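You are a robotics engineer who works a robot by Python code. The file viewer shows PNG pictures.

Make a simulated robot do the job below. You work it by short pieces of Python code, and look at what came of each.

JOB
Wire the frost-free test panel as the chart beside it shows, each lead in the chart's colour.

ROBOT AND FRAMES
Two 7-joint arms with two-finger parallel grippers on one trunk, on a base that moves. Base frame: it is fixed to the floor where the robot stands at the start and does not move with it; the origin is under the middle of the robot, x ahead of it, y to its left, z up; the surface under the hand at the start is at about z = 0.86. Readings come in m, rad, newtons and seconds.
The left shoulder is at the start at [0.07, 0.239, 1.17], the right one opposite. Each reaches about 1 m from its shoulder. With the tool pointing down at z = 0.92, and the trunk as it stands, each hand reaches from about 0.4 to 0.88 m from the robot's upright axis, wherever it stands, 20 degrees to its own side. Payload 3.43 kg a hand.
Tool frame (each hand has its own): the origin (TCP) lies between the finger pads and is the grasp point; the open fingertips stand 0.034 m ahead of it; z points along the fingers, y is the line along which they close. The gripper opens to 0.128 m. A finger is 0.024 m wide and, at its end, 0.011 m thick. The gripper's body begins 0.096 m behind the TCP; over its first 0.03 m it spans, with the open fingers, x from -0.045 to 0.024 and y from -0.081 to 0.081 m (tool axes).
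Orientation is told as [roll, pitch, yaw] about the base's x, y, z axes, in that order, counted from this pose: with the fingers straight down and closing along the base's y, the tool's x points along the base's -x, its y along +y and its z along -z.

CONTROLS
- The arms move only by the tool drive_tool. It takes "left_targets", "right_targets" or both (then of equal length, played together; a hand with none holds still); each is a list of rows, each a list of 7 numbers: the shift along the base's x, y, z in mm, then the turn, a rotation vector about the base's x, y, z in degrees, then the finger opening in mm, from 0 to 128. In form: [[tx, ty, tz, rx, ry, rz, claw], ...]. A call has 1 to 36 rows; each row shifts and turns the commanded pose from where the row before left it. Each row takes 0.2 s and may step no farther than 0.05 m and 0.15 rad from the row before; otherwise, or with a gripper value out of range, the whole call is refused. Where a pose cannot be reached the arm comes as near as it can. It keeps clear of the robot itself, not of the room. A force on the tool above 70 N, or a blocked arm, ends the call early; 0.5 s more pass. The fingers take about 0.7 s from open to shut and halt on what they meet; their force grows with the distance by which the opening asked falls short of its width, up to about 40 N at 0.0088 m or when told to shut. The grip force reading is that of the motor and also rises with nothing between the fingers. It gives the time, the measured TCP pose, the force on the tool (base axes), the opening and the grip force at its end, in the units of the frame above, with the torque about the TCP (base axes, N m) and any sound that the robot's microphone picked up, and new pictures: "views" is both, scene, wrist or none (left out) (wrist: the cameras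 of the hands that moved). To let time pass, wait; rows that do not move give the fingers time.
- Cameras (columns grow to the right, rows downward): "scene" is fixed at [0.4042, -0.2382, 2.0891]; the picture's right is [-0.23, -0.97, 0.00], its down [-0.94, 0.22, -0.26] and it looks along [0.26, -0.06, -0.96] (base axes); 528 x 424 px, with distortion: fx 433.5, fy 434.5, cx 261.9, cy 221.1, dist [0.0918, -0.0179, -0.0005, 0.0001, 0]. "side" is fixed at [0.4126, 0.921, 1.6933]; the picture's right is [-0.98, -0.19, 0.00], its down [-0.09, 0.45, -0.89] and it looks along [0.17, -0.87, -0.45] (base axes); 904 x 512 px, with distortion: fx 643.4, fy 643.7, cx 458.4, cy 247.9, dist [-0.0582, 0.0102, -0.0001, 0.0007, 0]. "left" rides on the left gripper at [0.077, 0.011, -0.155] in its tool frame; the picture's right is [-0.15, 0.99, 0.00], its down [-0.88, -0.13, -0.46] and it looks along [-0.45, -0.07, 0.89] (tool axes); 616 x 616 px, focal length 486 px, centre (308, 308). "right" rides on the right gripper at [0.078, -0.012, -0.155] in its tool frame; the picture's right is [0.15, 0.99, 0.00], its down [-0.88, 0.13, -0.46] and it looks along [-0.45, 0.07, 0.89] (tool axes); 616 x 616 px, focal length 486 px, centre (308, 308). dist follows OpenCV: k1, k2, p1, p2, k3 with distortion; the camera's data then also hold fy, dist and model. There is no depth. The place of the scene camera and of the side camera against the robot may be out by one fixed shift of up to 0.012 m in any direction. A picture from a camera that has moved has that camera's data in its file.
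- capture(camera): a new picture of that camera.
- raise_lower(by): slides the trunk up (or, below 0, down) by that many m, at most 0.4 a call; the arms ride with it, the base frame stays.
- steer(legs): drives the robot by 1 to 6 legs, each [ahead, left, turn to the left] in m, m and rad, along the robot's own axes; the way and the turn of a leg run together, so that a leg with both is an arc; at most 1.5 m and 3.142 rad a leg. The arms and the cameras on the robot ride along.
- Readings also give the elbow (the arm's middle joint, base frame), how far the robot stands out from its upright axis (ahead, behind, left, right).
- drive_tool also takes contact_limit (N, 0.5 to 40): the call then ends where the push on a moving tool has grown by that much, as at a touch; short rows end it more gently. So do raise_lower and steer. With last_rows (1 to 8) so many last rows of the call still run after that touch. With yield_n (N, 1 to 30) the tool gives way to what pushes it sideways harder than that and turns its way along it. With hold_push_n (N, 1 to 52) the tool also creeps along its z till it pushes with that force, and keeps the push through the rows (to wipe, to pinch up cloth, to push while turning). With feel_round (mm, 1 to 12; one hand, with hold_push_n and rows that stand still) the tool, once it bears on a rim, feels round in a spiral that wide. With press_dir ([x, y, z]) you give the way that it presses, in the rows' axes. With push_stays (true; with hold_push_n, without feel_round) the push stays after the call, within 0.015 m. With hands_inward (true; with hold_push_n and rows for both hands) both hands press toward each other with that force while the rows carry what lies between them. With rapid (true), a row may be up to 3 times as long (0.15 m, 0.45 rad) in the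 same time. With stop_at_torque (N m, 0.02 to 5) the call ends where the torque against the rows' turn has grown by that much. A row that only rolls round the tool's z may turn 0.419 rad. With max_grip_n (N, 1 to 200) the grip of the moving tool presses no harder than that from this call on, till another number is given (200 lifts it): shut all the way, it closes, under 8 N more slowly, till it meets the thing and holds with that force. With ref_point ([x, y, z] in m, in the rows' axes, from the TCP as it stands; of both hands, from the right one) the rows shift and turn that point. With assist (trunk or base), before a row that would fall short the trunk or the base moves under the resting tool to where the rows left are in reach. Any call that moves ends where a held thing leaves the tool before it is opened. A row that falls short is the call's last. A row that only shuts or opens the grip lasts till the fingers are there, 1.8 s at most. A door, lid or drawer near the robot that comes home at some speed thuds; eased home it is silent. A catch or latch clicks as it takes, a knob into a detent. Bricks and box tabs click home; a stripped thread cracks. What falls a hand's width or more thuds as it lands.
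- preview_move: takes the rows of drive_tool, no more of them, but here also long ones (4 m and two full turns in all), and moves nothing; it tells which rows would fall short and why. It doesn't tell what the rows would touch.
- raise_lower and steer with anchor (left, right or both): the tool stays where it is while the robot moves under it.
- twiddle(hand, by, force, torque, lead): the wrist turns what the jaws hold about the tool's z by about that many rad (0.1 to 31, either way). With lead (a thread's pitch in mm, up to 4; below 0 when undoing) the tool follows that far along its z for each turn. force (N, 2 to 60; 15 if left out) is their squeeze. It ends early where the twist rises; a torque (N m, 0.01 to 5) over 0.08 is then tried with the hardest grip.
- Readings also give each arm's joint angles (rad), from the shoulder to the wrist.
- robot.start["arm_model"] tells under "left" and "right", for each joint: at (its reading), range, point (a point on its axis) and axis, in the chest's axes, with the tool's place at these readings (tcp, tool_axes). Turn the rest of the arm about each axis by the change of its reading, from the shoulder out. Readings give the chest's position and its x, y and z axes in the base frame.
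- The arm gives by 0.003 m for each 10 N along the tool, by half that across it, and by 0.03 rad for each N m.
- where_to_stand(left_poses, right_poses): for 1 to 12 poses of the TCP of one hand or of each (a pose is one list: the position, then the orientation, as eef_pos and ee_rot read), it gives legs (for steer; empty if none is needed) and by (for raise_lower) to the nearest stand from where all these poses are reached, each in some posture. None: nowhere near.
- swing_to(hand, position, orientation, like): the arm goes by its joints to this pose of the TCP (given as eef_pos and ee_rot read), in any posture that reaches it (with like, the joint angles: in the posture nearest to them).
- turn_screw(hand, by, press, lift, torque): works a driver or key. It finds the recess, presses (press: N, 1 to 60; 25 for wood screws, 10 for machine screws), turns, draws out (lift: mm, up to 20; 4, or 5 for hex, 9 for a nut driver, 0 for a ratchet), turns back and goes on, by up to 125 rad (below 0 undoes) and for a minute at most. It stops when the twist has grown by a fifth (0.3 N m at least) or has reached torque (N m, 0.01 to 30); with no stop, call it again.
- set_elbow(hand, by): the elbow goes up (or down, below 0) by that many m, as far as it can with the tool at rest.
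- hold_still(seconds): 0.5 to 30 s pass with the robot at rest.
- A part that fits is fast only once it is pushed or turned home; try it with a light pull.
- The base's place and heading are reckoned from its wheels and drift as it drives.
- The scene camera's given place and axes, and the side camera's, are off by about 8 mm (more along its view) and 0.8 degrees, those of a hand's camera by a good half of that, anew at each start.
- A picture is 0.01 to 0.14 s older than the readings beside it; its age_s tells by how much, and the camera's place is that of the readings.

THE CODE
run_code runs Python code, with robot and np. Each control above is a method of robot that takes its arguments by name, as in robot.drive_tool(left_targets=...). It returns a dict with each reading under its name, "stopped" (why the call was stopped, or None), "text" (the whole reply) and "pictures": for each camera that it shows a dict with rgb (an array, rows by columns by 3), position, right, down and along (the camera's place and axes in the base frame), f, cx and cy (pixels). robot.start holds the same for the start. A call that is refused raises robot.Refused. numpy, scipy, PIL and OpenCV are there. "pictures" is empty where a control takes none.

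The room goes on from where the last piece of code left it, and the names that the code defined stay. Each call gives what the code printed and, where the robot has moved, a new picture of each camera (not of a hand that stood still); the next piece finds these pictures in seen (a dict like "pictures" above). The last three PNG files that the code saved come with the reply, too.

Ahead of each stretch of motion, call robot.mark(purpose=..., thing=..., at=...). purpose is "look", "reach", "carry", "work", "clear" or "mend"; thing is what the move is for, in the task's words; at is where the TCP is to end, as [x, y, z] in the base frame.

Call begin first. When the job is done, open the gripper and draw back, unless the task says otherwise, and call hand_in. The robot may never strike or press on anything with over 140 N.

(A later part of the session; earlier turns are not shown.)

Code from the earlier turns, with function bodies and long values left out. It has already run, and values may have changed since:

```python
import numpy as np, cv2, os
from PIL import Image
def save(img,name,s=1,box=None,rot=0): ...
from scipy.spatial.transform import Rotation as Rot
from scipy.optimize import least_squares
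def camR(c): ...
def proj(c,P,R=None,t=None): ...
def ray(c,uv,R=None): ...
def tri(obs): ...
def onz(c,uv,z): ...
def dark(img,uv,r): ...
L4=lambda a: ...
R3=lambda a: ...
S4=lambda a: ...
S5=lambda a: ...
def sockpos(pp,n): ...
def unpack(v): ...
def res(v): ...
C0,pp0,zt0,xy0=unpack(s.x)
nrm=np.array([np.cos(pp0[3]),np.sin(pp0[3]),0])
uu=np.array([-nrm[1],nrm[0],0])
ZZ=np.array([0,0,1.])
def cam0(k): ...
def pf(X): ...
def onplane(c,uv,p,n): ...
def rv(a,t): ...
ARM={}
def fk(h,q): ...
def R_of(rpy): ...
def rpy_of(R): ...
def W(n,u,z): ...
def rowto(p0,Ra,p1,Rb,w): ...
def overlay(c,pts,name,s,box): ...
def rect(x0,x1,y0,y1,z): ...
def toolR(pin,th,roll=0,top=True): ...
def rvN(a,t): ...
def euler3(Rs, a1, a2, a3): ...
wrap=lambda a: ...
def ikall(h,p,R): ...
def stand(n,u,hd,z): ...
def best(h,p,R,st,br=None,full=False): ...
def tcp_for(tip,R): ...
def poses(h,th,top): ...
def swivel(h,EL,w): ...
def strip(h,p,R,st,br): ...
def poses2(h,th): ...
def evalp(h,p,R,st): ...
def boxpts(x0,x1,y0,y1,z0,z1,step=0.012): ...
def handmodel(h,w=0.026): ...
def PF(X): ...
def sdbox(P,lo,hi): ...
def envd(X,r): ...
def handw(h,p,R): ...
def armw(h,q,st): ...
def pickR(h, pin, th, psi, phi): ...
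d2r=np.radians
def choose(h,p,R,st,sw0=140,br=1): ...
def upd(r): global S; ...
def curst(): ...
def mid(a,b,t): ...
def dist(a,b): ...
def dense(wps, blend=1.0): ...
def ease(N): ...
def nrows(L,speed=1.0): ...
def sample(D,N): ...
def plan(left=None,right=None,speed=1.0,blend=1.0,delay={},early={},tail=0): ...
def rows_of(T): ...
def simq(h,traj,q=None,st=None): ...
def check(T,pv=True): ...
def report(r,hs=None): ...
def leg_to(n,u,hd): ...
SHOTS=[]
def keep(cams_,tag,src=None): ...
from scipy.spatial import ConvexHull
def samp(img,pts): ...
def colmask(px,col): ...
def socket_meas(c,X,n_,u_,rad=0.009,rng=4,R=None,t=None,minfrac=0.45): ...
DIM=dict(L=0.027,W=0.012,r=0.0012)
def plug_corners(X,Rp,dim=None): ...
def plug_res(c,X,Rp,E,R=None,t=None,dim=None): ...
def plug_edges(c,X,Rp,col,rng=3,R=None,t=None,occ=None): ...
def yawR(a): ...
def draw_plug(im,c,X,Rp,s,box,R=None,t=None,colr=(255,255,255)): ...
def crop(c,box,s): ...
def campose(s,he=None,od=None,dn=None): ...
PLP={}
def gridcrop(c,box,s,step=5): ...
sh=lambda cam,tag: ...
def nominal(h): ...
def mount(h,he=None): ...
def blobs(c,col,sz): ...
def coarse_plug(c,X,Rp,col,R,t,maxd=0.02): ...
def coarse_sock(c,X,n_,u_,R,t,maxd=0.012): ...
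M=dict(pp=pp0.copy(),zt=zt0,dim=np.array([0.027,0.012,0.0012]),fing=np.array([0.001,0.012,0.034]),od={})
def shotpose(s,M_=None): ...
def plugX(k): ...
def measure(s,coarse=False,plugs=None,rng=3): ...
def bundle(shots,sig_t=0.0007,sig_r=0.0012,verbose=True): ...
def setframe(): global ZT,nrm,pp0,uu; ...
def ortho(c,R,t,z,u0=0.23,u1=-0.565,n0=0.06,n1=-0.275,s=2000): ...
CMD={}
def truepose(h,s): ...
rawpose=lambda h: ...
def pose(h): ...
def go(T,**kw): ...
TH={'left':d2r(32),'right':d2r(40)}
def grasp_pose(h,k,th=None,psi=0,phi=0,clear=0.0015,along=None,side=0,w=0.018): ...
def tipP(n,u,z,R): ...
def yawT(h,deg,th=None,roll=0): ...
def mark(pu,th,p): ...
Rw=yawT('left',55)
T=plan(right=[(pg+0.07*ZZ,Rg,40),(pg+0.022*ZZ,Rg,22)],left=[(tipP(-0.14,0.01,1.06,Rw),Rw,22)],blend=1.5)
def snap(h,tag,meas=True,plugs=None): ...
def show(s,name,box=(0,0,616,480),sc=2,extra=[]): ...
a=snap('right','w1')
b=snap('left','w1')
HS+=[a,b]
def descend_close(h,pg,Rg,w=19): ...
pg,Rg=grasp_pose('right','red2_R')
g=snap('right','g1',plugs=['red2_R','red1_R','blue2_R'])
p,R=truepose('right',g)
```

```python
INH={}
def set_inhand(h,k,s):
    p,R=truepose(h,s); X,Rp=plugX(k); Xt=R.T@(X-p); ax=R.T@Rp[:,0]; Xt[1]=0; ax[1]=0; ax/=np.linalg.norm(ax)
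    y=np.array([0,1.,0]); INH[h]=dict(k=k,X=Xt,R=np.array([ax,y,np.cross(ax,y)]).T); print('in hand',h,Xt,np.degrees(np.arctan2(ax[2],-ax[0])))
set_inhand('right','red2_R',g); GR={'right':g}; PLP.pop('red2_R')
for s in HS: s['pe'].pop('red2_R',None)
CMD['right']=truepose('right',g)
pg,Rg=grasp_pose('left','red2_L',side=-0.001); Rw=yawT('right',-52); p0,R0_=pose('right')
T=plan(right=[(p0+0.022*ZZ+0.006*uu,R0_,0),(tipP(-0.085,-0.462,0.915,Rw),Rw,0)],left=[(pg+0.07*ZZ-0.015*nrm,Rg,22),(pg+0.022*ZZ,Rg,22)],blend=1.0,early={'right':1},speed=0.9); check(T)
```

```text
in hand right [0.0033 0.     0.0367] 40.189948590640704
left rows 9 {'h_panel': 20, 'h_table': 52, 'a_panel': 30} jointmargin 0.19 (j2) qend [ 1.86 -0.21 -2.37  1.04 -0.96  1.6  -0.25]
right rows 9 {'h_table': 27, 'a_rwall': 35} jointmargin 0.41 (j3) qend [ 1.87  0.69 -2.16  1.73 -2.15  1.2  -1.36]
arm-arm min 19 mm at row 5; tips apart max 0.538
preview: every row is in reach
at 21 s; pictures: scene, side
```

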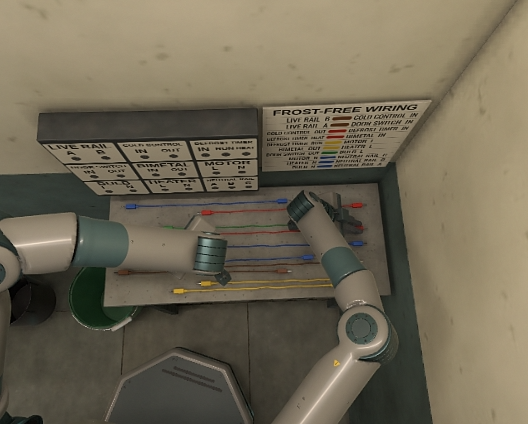

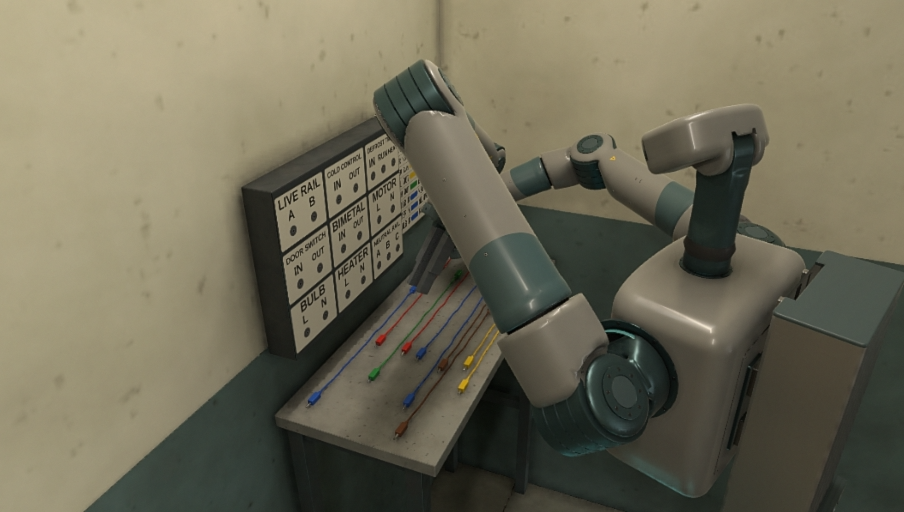

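```python
T=plan(right=[(p0+0.022*ZZ+0.006*uu,R0_,0),(tipP(-0.085,-0.465,0.915,Rw),Rw,0)],left=[(pg+0.07*ZZ-0.015*nrm,Rg,22),(pg+0.022*ZZ,Rg,22)],blend=1.0,early={'right':3},delay={'left':2},speed=0.9); check(T,pv=False)
mark('reach','red lead',pg+0.022*ZZ); r=go(T)
def refit_plug(s,k,verbose=True):
    # plug on the table: x, y, yaw from this picture alone
    R,t=shotpose(s); c=s['c']; old=PLP[k].copy(); X,Rp=plugX(k); q=coarse_plug(c,X,Rp,k[:3],R,t,0.03)
    if q is not None and np.linalg.norm(q-proj(c,X,R,t))>4:
        d=ray(c,q,R); PLP[k]=np.r_[(t+d*(X[2]-t[2])/d[2])[:2],PLP[k][2]]
    for rg in(5,4,3,2):
        E=plug_edges(c,*plugX(k),k[:3],rg,R,t)
        f=lambda v:plug_res(c,np.r_[v[:2],X[2]],yawR(v[2]),E,R,t)
        o=least_squares(f,PLP[k],loss='cauchy',f_scale=0.6,x_scale=[.001,.001,.05]); PLP[k]=o.x
    s['pe'][k]=E; d=np.r_[PLP[k][:2]-old[:2],0]
    if verbose: print(k,'moved n,u mm',np.round([d@nrm*1000,d@uu*1000],1),'yaw',round(np.degrees(PLP[k][2]-old[2]),1),'pts',len(E),'rms',np.round(np.sqrt(np.mean(o.fun**2)),2),'at',pf(np.r_[PLP[k][:2],0])[:2])
b=snap('left','h2',plugs=['red1_L','green_L','blue2_L','blue3_L','brown1_L','blue1_L']); refit_plug(b,'red2_L'); show(b,'a.png')
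a=snap('right','c2',plugs=[])
def inhand_w(h,s):
    p,R=truepose(h,s); return p+R@INH[h]['X'],R@INH[h]['R']
show(a,'b.png',(208,150,408,350),5,[inhand_w('right',a)])
for s in(a,b):
    h=s['cam'];p,R=truepose(h,s); print(h,'true-cmd',(p-CMD[h][0])*1000,np.degrees(Rot.from_matrix(R@CMD[h][1].T).as_rotvec()))
```

```text
left rows 11 {'h_panel': 20, 'h_table': 52, 'a_panel': 30} jointmargin 0.19 (j2) qend [ 1.86 -0.21 -2.37  1.04 -0.96  1.6  -0.25]
right rows 11 {'h_table': 27, 'a_rwall': 34} jointmargin 0.41 (j3) qend [ 1.87  0.69 -2.16  1.72 -2.15  1.19 -1.36]
arm-arm min 37 mm at row 7; tips apart max 0.538
left err mm(n,u,z) [1.  0.6 0.6] deg [0.06 0.19 0.02]
right err mm(n,u,z) [ 0.6 -0.6  1. ] deg [ 0.3   0.05 -0.08]
  > left joints allow a turn about the tool's z of: [2.793, -3.316]
  > right joints allow a turn about the tool's z of: [5.061, -1.745]
left tip [-0.081  -0.0517  0.8893] F(n,u,z) [-0.1  0.3 -0.2] w 0.0219 g 0.1 q [ 1.8  -0.15 -2.21  1.07 -1.1   1.68 -0.18] el [-0.177  0.11   1.249]
right tip [-0.085 -0.465  0.915] F(n,u,z) [-0.1  0.4  0.7] w 0.0108 g 40.0 q [ 1.88  0.7  -2.16  1.74 -2.15  1.2  -1.35] el [-0.474 -0.47   1.256]
t 23.6 chest z 1.1689
red2_L moved n,u mm [-0.   6.5] yaw 1.0 pts 60 rms 1.02 at [-0.08   -0.0444]
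right true-cmd [ 0.8532  0.1738 -0.264 ] [ 0.1479 -0.0074  0.0132]
left true-cmd [0.1347 0.5616 0.4064] [0.0853 0.1282 0.0111]
at 24 s; pictures: scene, right, left, side, a.png, b.png
```

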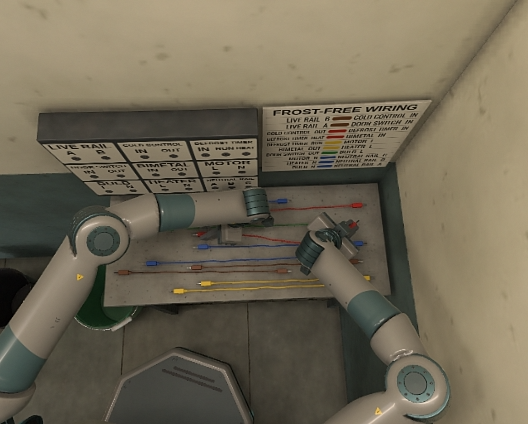

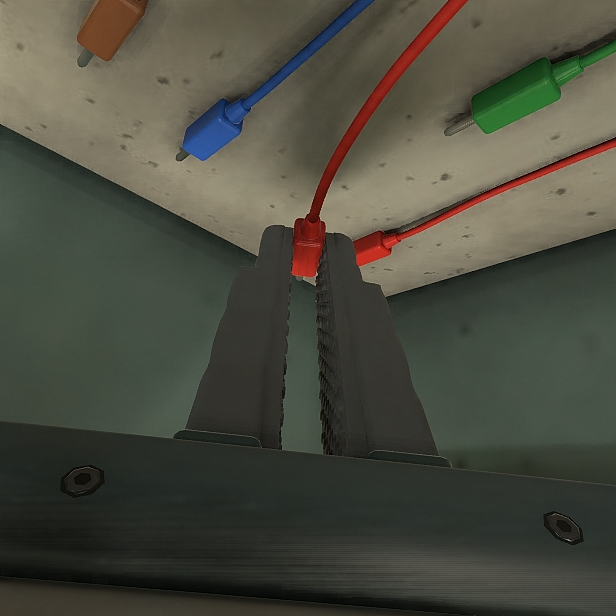

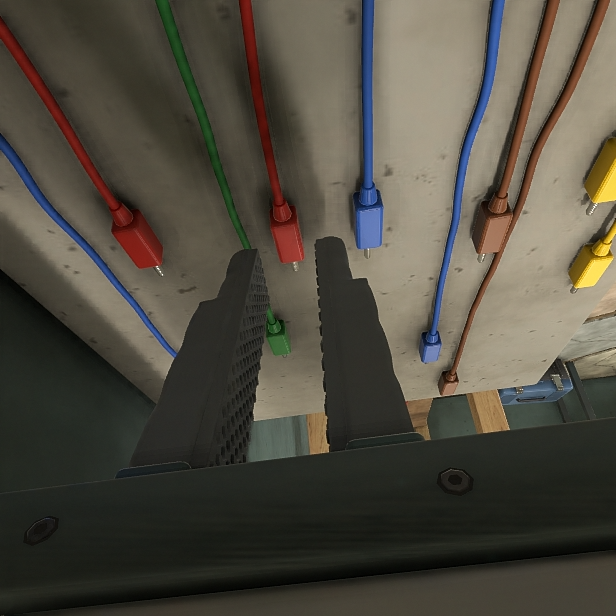

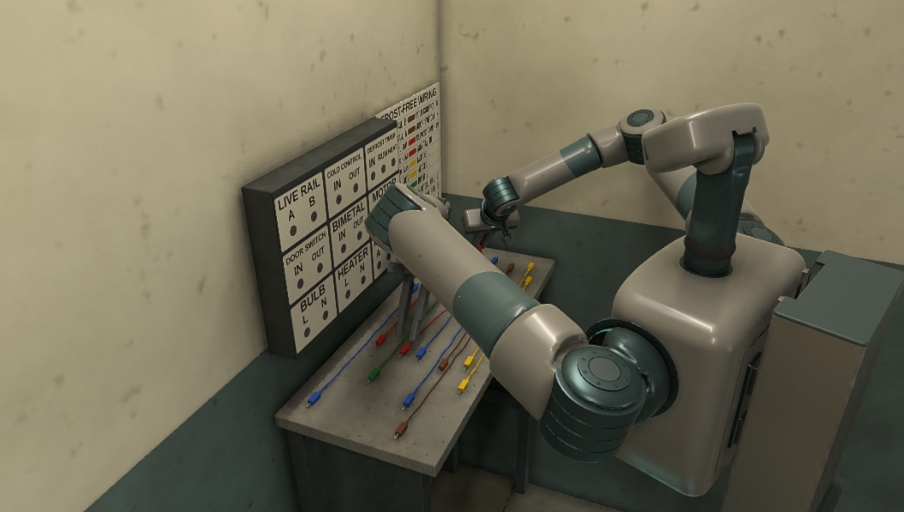

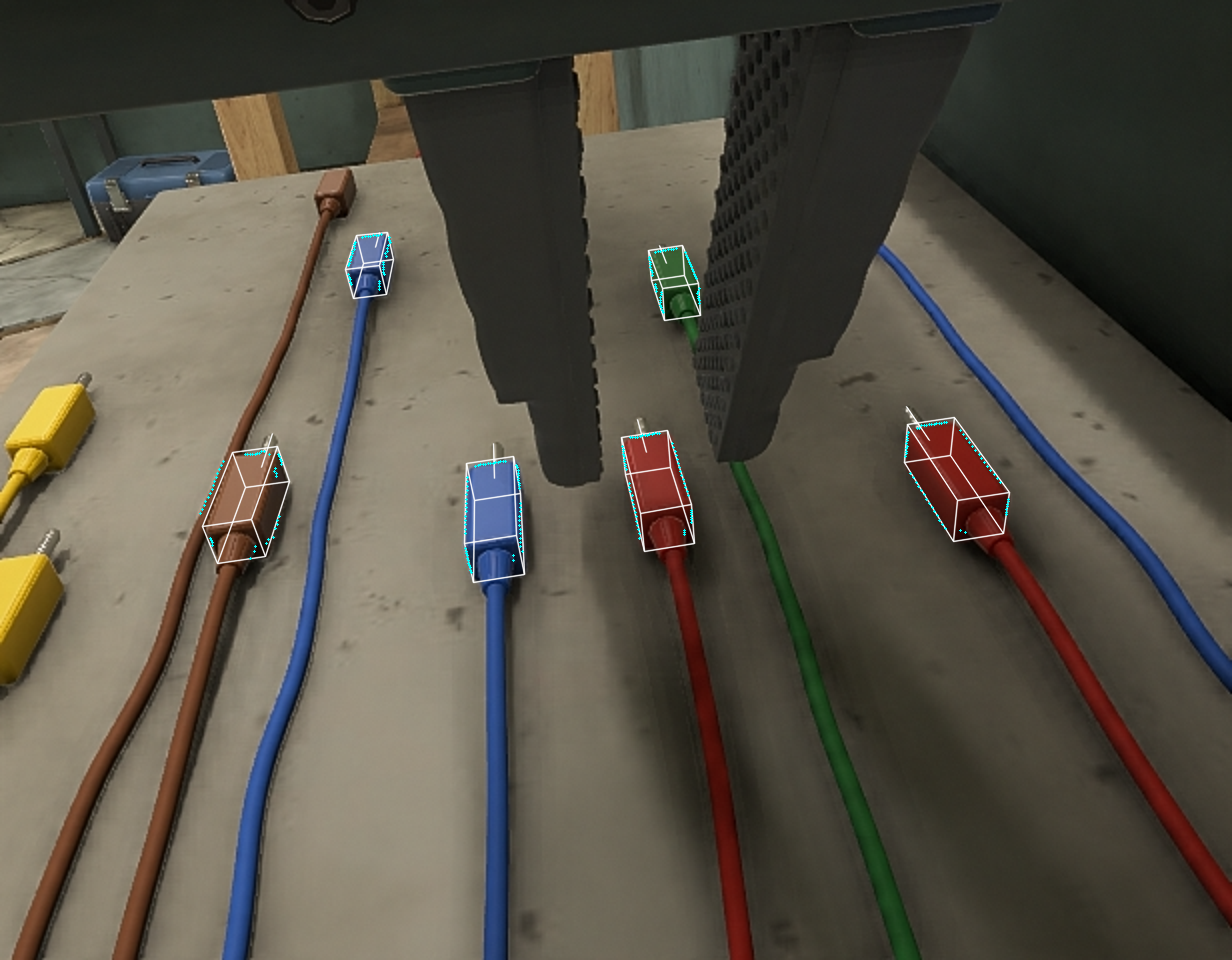

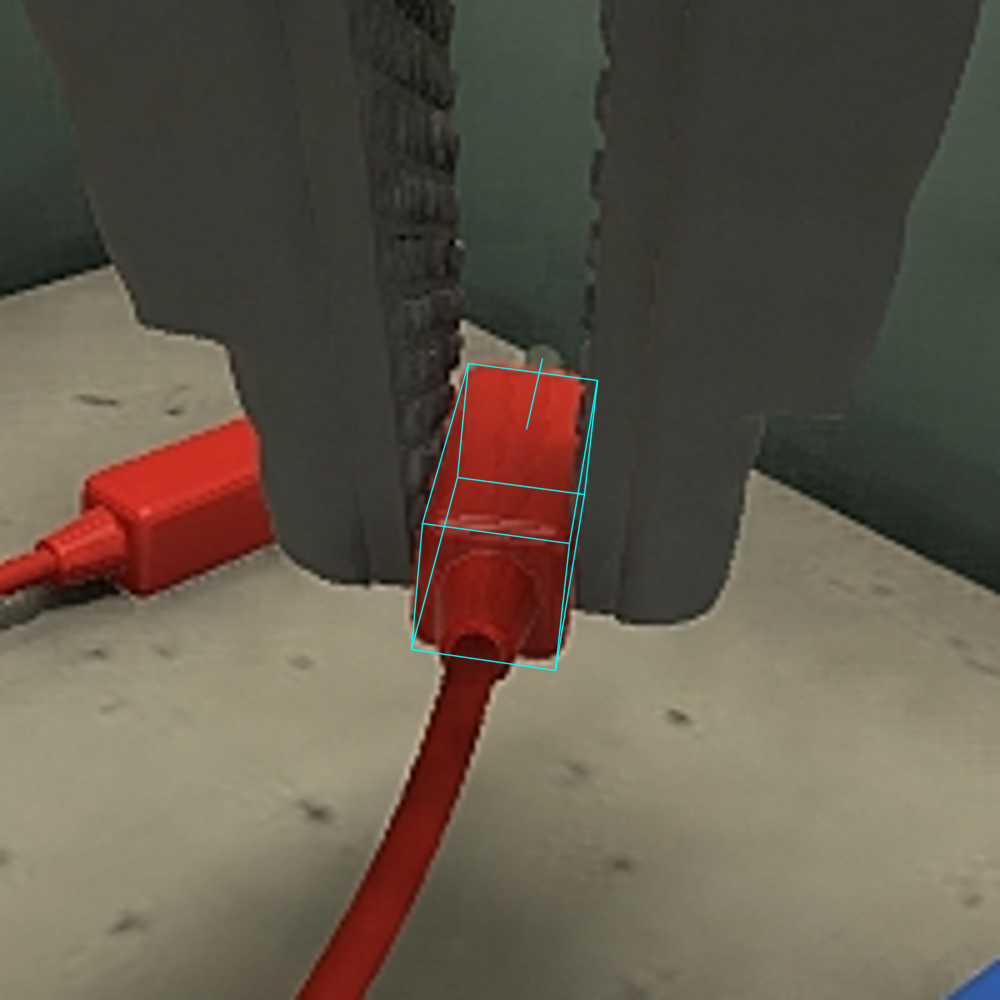

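```python
for s in(a,b): CMD[s['cam']]=truepose(s['cam'],s)
pg,Rg=grasp_pose('left','red2_L',side=-0.0005); print(pf(pg+0.034*Rg[:,2]))
mark('reach','red lead',pg); r=descend_close('left',pg,Rg,17.5)
g=snap('left','g2',plugs=['red1_L','blue2_L','green_L','blue3_L']); set_inhand('left','red2_L',g); PLP.pop('red2_L'); GR['left']=g
for s in SHOTS: s.get('pe',{}).pop('red2_L',None); s.get('pe',{}).pop('red2_R',None)
show(g,'a.png',(188,170,388,370),5,[inhand_w('left',g)])
p,R=truepose('left',g); print('true-cmd',(p-CMD['left'][0])*1000,np.degrees(Rot.from_matrix(R@CMD['left'][1].T).as_rotvec()))
```

```text
[-0.0805 -0.0452  0.8673]
left err mm(n,u,z) [ 0.4 -0.4  1.5] deg [-0.25 -0.25  0.15]
  > left joints allow a turn about the tool's z of: [2.793, -3.316]
left tip [-0.0805 -0.0452  0.8673] F(n,u,z) [-0.3 -1.5  1.8] w 0.0111 g 39.6 q [ 1.78 -0.14 -2.22  1.08 -1.12  1.65 -0.15] el [-0.171  0.114  1.239]
t 25.2 chest z 1.169
in hand left [0.0005 0.     0.0366] 31.778165542626702
true-cmd [-1.2849  0.2054  0.3587] [-0.274  -0.2829  0.0602]
at 25 s; pictures: scene, left, side, a.png
```

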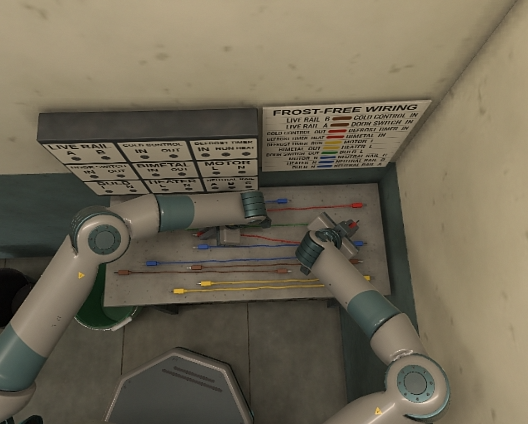

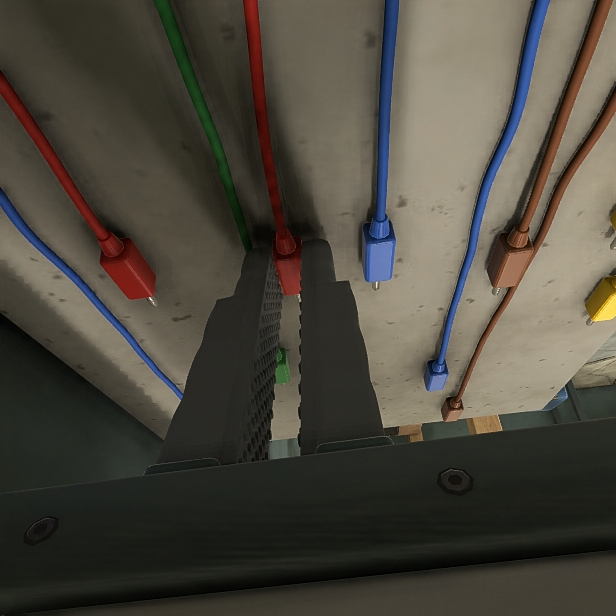

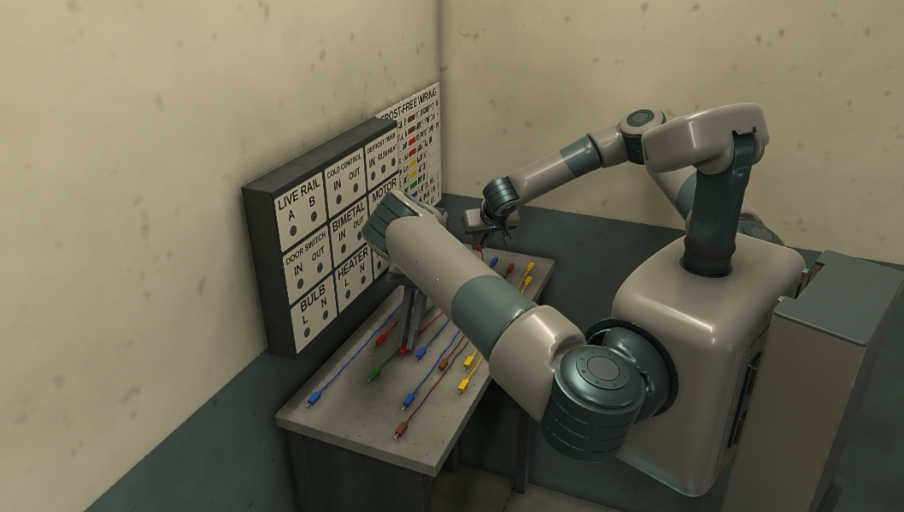

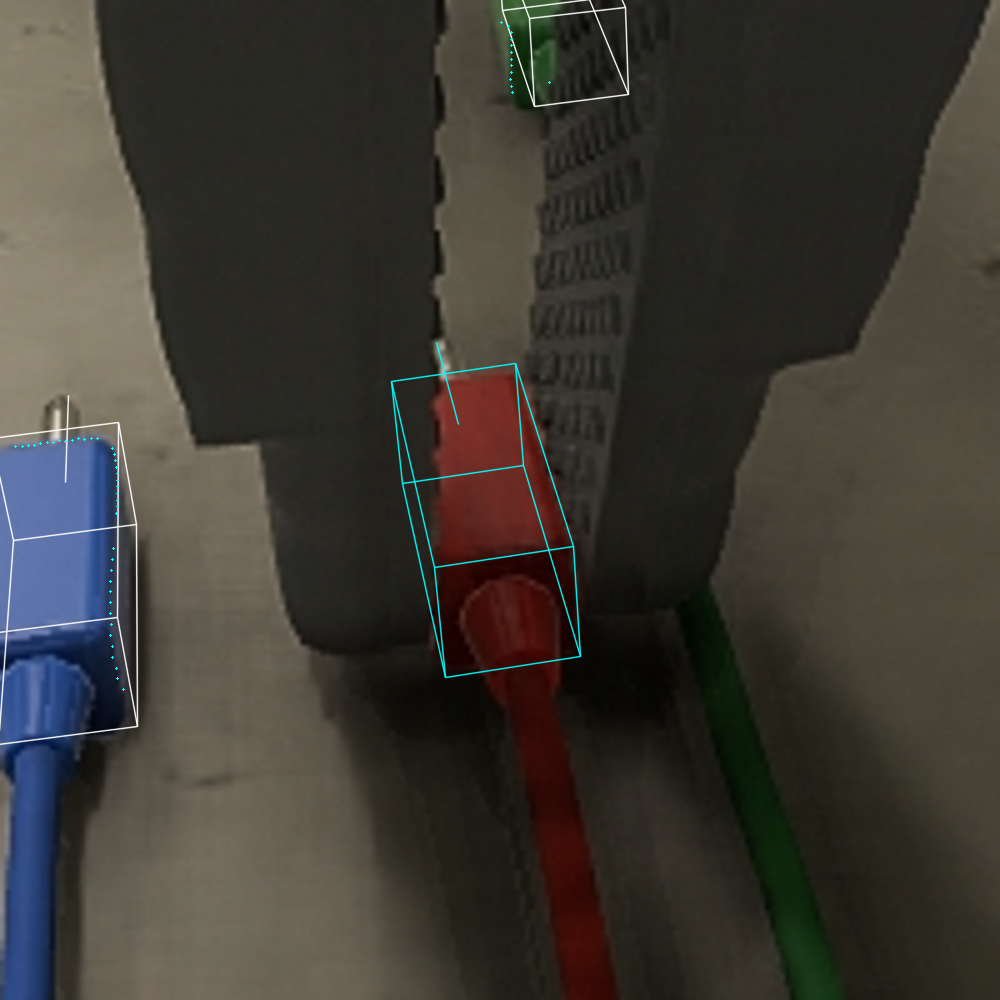

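```python
DIM['pin']=0.014
def localize(s,plugs=None,sig=(0.001,0.002)):
    s['dn']=np.zeros(6)
    for rg in(5,3,2):
        measure(s,plugs=plugs if plugs is not None else [],rng=rg)
        def f(v):
            R,t=campose(s,None,None,v); r=[v/np.r_[[sig[0]]*3,[sig[1]]*3]]
            for n,m in s['so'].items(): r.append((proj(s['c'],sockpos(M['pp'],n),R,t)-m[0])/(m[3]+0.1))
            for k,E in s['pe'].items(): r.append(plug_res(s['c'],*plugX(k),E,R,t)/(0.7*max(1,np.sqrt(len(E)/12))))
            return np.concatenate(r)
        o=least_squares(f,s['dn'],loss='cauchy',f_scale=2,x_scale=0.001); s['dn']=o.x
    print(s['cam'],'localized on',list(s['so']),list(s['pe']),'dn',np.round(s['dn']*1000,1),'rms %.2f'%np.sqrt(np.mean(o.fun**2)))
def fit_inhand(h,s,name=None):
    c=s['c'];Rm,tm=mount(h);I=INH[h]; I.setdefault('X0',I['X'].copy()); I.setdefault('R0',I['R'].copy()); col=I['k'][:3]
    sg=1 if h=='left' else -1; occ=np.zeros((616,616),np.uint8)
    q=proj(c,np.array([[a*0.0117,sg*b,z] for a in(-1,1) for b in(0.0048,0.016) for z in(-0.09,0.034)]),Rm,tm); cv2.fillConvexPoly(occ,np.round(q[ConvexHull(q).vertices]-.5).astype(np.int32),1)
    def ps(v): return I['X0']+I['R0']@v[:3],I['R0']@Rot.from_rotvec(v[3:]).as_matrix()
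    v=np.zeros(6); sg_=np.array([.0012,.0005,.0008,.03,.03,.03])
    for rg in(4,3,2):
        E=plug_edges(c,*ps(v),col,rg,Rm,tm,occ)
        o=least_squares(lambda v:np.r_[v/sg_,plug_res(c,*ps(v),E,Rm,tm)/1.2],v,loss='cauchy',f_scale=1.0,x_scale=sg_); v=o.x
    I['X'],I['R']=ps(v); print(h,'in-hand shift (along,side,up) mm',np.round(v[:3]*1000,2),'deg',np.round(np.degrees(v[3:]),1),'pts',len(E))
    if name:
        p=proj(c,I['X'],Rm,tm); box=np.array([int(p[0])-50,int(p[1])-55,int(p[0])+50,int(p[1])+65]); im=(crop(c,box,8).astype(float)**0.85*2.4).clip(0,255).astype(np.uint8)
        draw_plug(im,c,I['X'],I['R'],8,box,Rm,tm,(0,255,255))
        tp=I['X']+I['R'][:,0]*(DIM['L']/2+DIM['pin']-0.002); cv2.circle(im,tuple(np.round((proj(c,tp,Rm,tm)-box[:2])*8).astype(int)),int(8*0.002*c['f']/((tp-tm)@Rm[2])),(255,255,0),1)
        for e in E: cv2.circle(im,tuple(np.round((e[:2]-box[:2])*8).astype(int)),2,(255,255,255),-1)
        return im[::-1,::-1]
localize(GR['left'],['red1_L','blue2_L','blue3_L','brown1_L']); 
def set_inhand2(h,k,s,pl):
    PLP[k]=pl; set_inhand(h,k,s); PLP.pop(k)
set_inhand2('left','red2_L',GR['left'],np.r_[W(-0.08,-0.0444,0)[:2],pp0[3]+np.pi/2+d2r(0.4)])
ia=fit_inhand('right',a,1); ib=fit_inhand('left',GR['left'],1); Image.fromarray(np.hstack([ia,ib])).save('a.png')
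CMD['left']=truepose('left',GR['left'])
def ins_pose(h,sock,gap,du=0,dz=0,roll=0):
    I=INH[h]; y=np.cross(ZZ,nrm); Rp=np.array([nrm,y,ZZ]).T
    ax=I['R'][:,0]; yt=np.array([0,1.,0]); yt=yt-ax*(ax@yt); yt/=np.linalg.norm(yt)
    R=rv(nrm,d2r(roll))@Rp@np.array([ax,yt,np.cross(ax,yt)])
    tip=I['X']+ax*(DIM['L']/2+DIM['pin']); return sockpos(M['pp'],sock)-gap*nrm+du*uu+dz*ZZ-R@tip,R
pi_,Ri=ins_pose('right','DT_IN',0.008); print(rpy_of(Ri),pf(pi_))
Rw=yawT('left',8); Rm_=yawT('right',-30); p0,R0_=pose('left')
T=plan(right=[(tipP(-0.12,-0.33,1.08,Rm_),Rm_,0),(pi_-0.05*nrm,Ri,0),(pi_,Ri,0)],left=[(p0+0.03*ZZ-0.004*uu,R0_,0),(tipP(-0.11,0.13,1.21,Rw),Rw,0)],blend=1.5,speed=0.9); check(T)
```

```text
left localized on [] ['red1_L', 'blue2_L', 'blue3_L', 'brown1_L'] dn [ 1.  -0.1  0.4  0.7 -2.  -1.6] rms 0.84
in hand left [0.001 0.    0.037] 31.844869177273612
right in-hand shift (along,side,up) mm [0.03 0.03 0.29] deg [-4.3 -1.  -0.5] pts 44
left in-hand shift (along,side,up) mm [ 0.78 -0.02  0.36] deg [-0.1  1.9  0.2] pts 30
[-0.     -0.6835 -0.1864] [-0.0563 -0.0974  1.2566]
left rows 15 {'h_panel': 18, 'h_table': 30, 'a_panel': 28} jointmargin 0.26 (j2) qend [ 2.47  0.58 -1.86  2.08 -1.35  1.61 -1.28]
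right rows 15 {'h_panel': 46, 'a_rwall': 33} jointmargin 0.40 (j3) qend [ 2.24  0.37 -1.77  1.68 -1.51  1.16 -2.14]
arm-arm min 55 mm at row 3; tips apart max 0.418
preview: every row is in reach
at 25 s; pictures: scene, side, a.png
```

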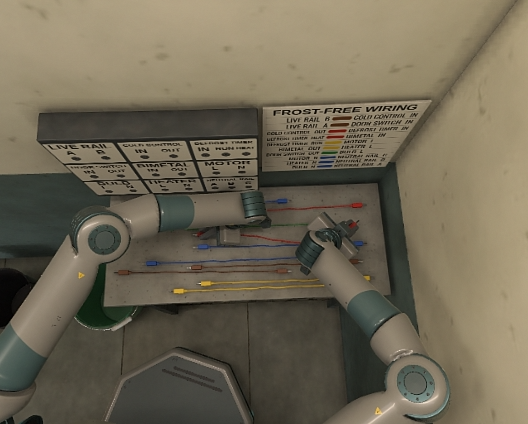

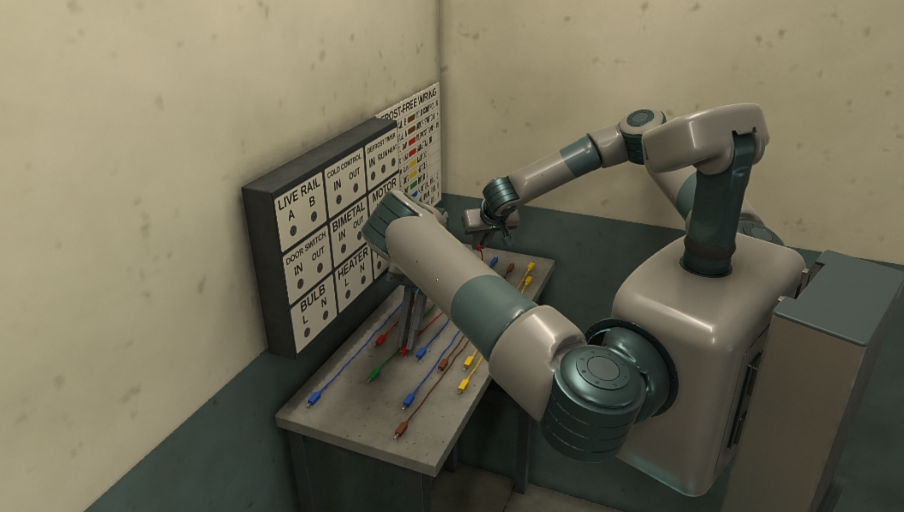

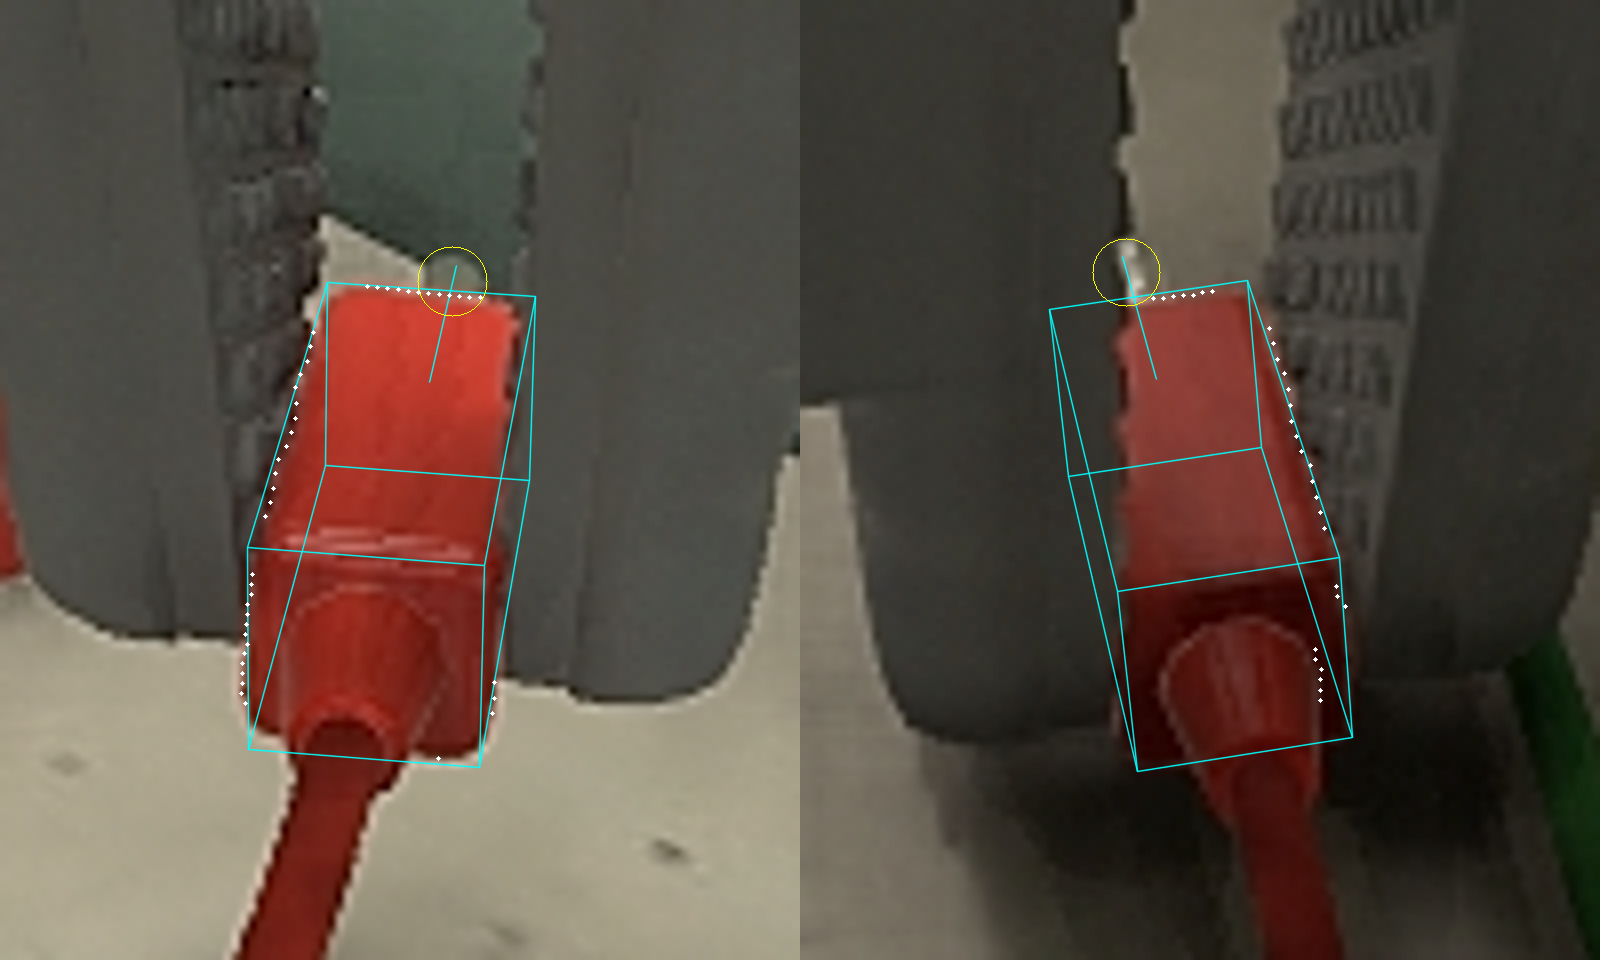

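```python
for h in ARM: INH[h]['X']=INH[h]['X0'].copy(); INH[h]['R']=INH[h]['R0'].copy()
pi_,Ri=ins_pose('right','DT_IN',0.008)
T=plan(right=[(tipP(-0.12,-0.33,1.08,Rm_),Rm_,0),(pi_-0.05*nrm,Ri,0),(pi_,Ri,0)],left=[(p0+0.03*ZZ-0.004*uu-0.004*nrm,R0_,0),(tipP(-0.11,0.13,1.21,Rw),Rw,0)],blend=1.5,speed=0.9,tail=1)
mark('carry','red lead',pi_); r=go(T)
a=snap('right','p1',meas=False); localize(a); b=snap('left','p1',meas=False); localize(b)
show(a,'a.png',extra=[inhand_w('right',a)]); show(b,'b.png',extra=[inhand_w('left',b)])
```

```text
left err mm(n,u,z) [ 1.1 -0.4 -2. ] deg [0.25 0.13 0.27]
right err mm(n,u,z) [-1.7  1.5  2.4] deg [-0.18  0.   -0.11]
  > left joints allow a turn about the tool's z of: [1.745, -4.538]
  > right joints allow a turn about the tool's z of: [5.061, -0.873]
left tip [-0.11  0.13  1.21] F(n,u,z) [ 0.6  0.4 -0.4] w 0.0108 g 40.4 q [ 2.46  0.58 -1.84  2.09 -1.34  1.63 -1.27] el [-0.231  0.446  1.456]
right tip [-0.0349 -0.0972  1.2306] F(n,u,z) [-0.8 -0.6  0.8] w 0.0108 g 40.0 q [ 2.26  0.38 -1.76  1.71 -1.53  1.16 -2.1 ] el [-0.443 -0.342  1.425]
t 29.6 chest z 1.1671
right localized on ['CC_IN', 'CC_OUT', 'DT_RUN', 'DT_HEAT', 'BM_IN', 'BM_OUT', 'M_L', 'M_N', 'H_L', 'H_N'] [] dn [-0.6  1.3  0.3 -0.7  1.   0.2] rms 0.40
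left localized on ['CC_IN', 'CC_OUT', 'DS_IN', 'BM_IN', 'BM_OUT', 'B_L', 'B_N', 'H_L', 'H_N'] [] dn [-1.3  1.6  0.3 -0.4  0.   1.1] rms 0.48
at 30 s; pictures: scene, right, left, side, a.png, b.png
```

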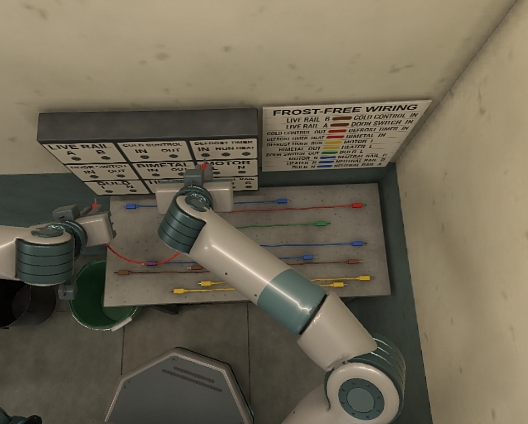

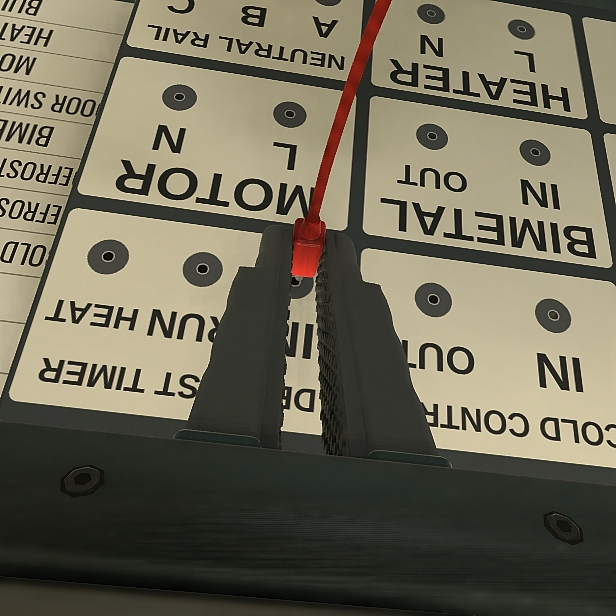

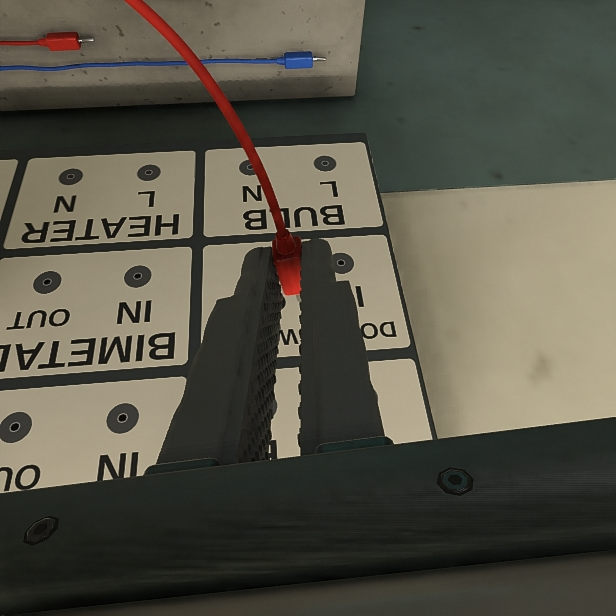

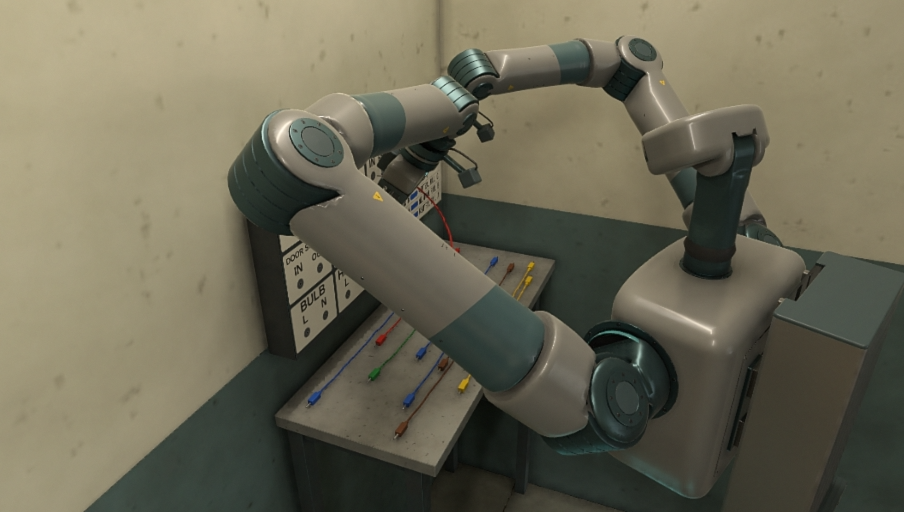

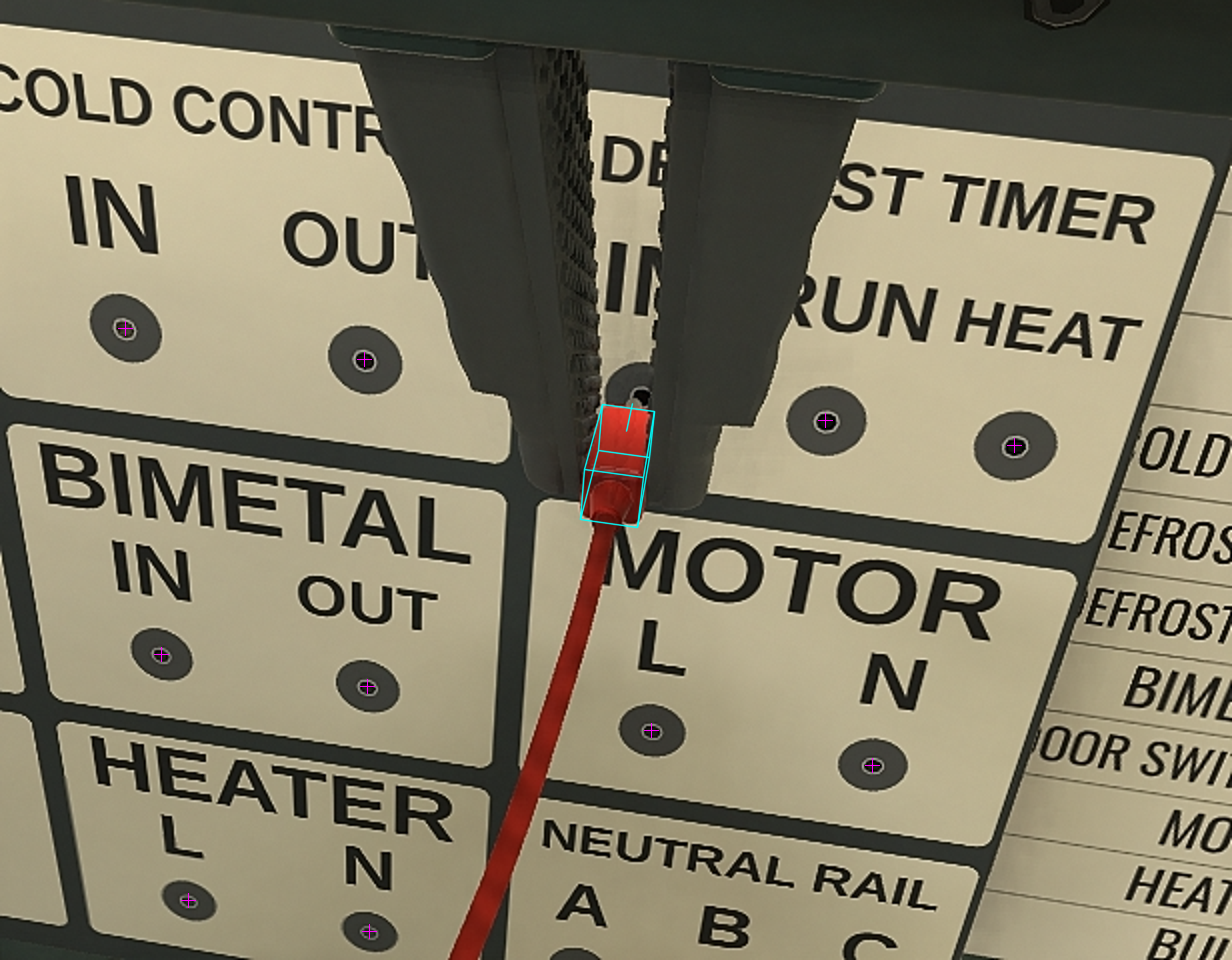

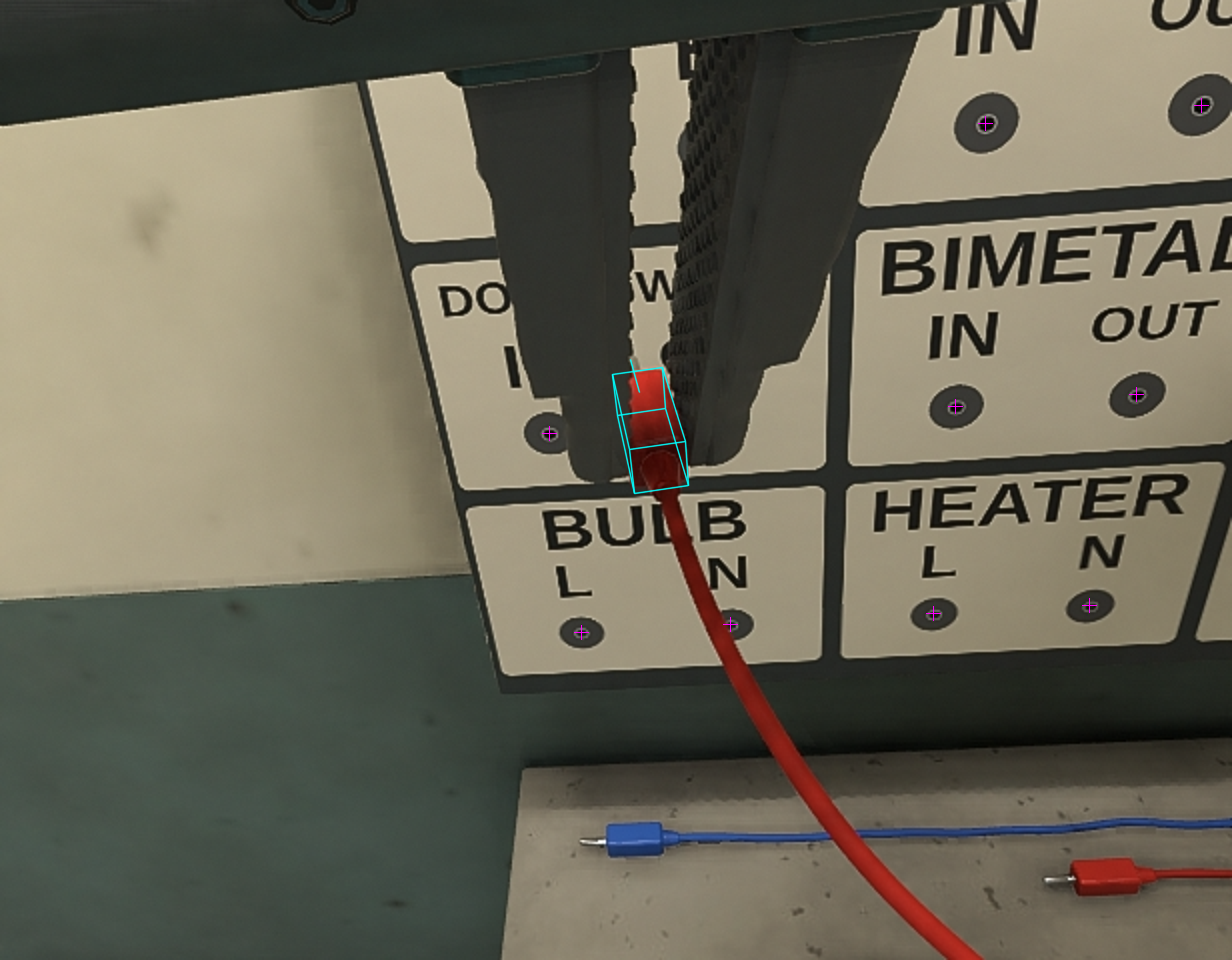

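```python
HS+=[a,b]; bundle(HS,sig_t=0.0009,sig_r=0.0015); setframe()
def pin_view(h,s,sock,name):
    c=s['c'];Rm,tm=mount(h);I=INH[h];R,t=shotpose(s)
    tp=I['X']+I['R'][:,0]*(DIM['L']/2+DIM['pin']-0.002); q=proj(c,tp,Rm,tm); box=np.array([int(q[0])-30,int(q[1])-62,int(q[0])+30,int(q[1])+28]); k=11
    raw=(crop(c,box,k).astype(float)**0.85*2.5).clip(0,255).astype(np.uint8); im=raw.copy()
    P=lambda q:tuple(np.round((q-box[:2])*k).astype(int))
    draw_plug(im,c,I['X'],I['R'],k,box,Rm,tm,(0,255,255)); cv2.circle(im,P(q),int(k*0.002*c['f']/((tp-tm)@Rm[2])),(255,255,0),1)
    cv2.drawMarker(im,P(proj(c,sockpos(M['pp'],sock),R,t)),(255,0,255),0,30,1)
    p,Rt=truepose(h,s); tw=p+Rt@(tp+0.002*I['R'][:,0]); d=tw-sockpos(M['pp'],sock)
    cv2.drawMarker(im,P(proj(c,tw-(d@nrm)*nrm,R,t)),(0,255,0),1,20,1)
    Image.fromarray(np.hstack([raw[::-1,::-1],im[::-1,::-1]])).save(name)
    ax=Rt@I['R'][:,0]; print(h,'pin tip - socket (n,u,z) mm',np.round([d@nrm*1000,d@uu*1000,d[2]*1000],2),'axis yaw,pitch deg',np.round(np.degrees([ax@uu,ax[2]]),1),'box',box)
pin_view('right',a,'DT_IN','a.png')
```

```text
rms 0.43678354375486333 
HE {'left': array([ 0.0067, -0.0014,  0.0037, -0.0017,  0.005 ,  0.0121]), 'right': array([ 0.0005,  0.0015,  0.0106, -0.0045,  0.0018,  0.0054])} 
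 sd [0.0002 0.0003 0.0007 0.0009 0.001  0.0009 0.0002 0.0003 0.0006 0.0009 0.001  0.0008] 
pp [ 0.8313 -0.1178  1.1263 -0.1945  0.1401  0.03    0.043   0.1001] [0.0006 0.0005 0.0006 0.0011 0.0001 0.     0.0001 0.0001] 
zt 0.8598576995792669 0.0007717459259009203 dim [0.0272 0.0109 0.0006] fing [0.0008 0.0116 0.0339] {'stand0': array([0.0069, 0.0032, 0.0008]), 'stand1': array([ 0.0048, -0.0003, -0.0013])}
   right stand1 7 0 16 [ 0.   0.4 -1.1  0.5 -0.1 -0.1]
   right stand1b 1 0 6 [ 0.2 -0.4 -0.9 -0.2  0.2 -0.2]
   left stand2 16 0 16 [ 0.4 -0.5  0.  -0.2 -0.4 -0. ]
   right stand2 0 0 2 [-0.8 -0.5  0.6 -0.8  0.1 -0.1]
   left stand0 10 0 11 [0.6 0.1 0.1 0.1 0.  0.4]
   right stand0 8 0 14 [-0.5 -0.   0.2  1.   0.1  0.3]
   right w1 0 0 4 [ 0.2  0.1  0.1  0.2  0.2 -0.3]
   left w1 3 0 5 [ 1.1 -0.7  0.4 -0.5  0.2 -0.3]
   right p1 10 0 0 [-0.2  0.7  0.3 -0.6  0.8 -0.1]
   left p1 9 0 0 [-0.8  0.9  0.2 -0.6 -0.3  0.9]
right pin tip - socket (n,u,z) mm [-9.17  1.61  2.43] axis yaw,pitch deg [-0.  0.] box [269 214 329 304]
at 30 s; pictures: a.png
```

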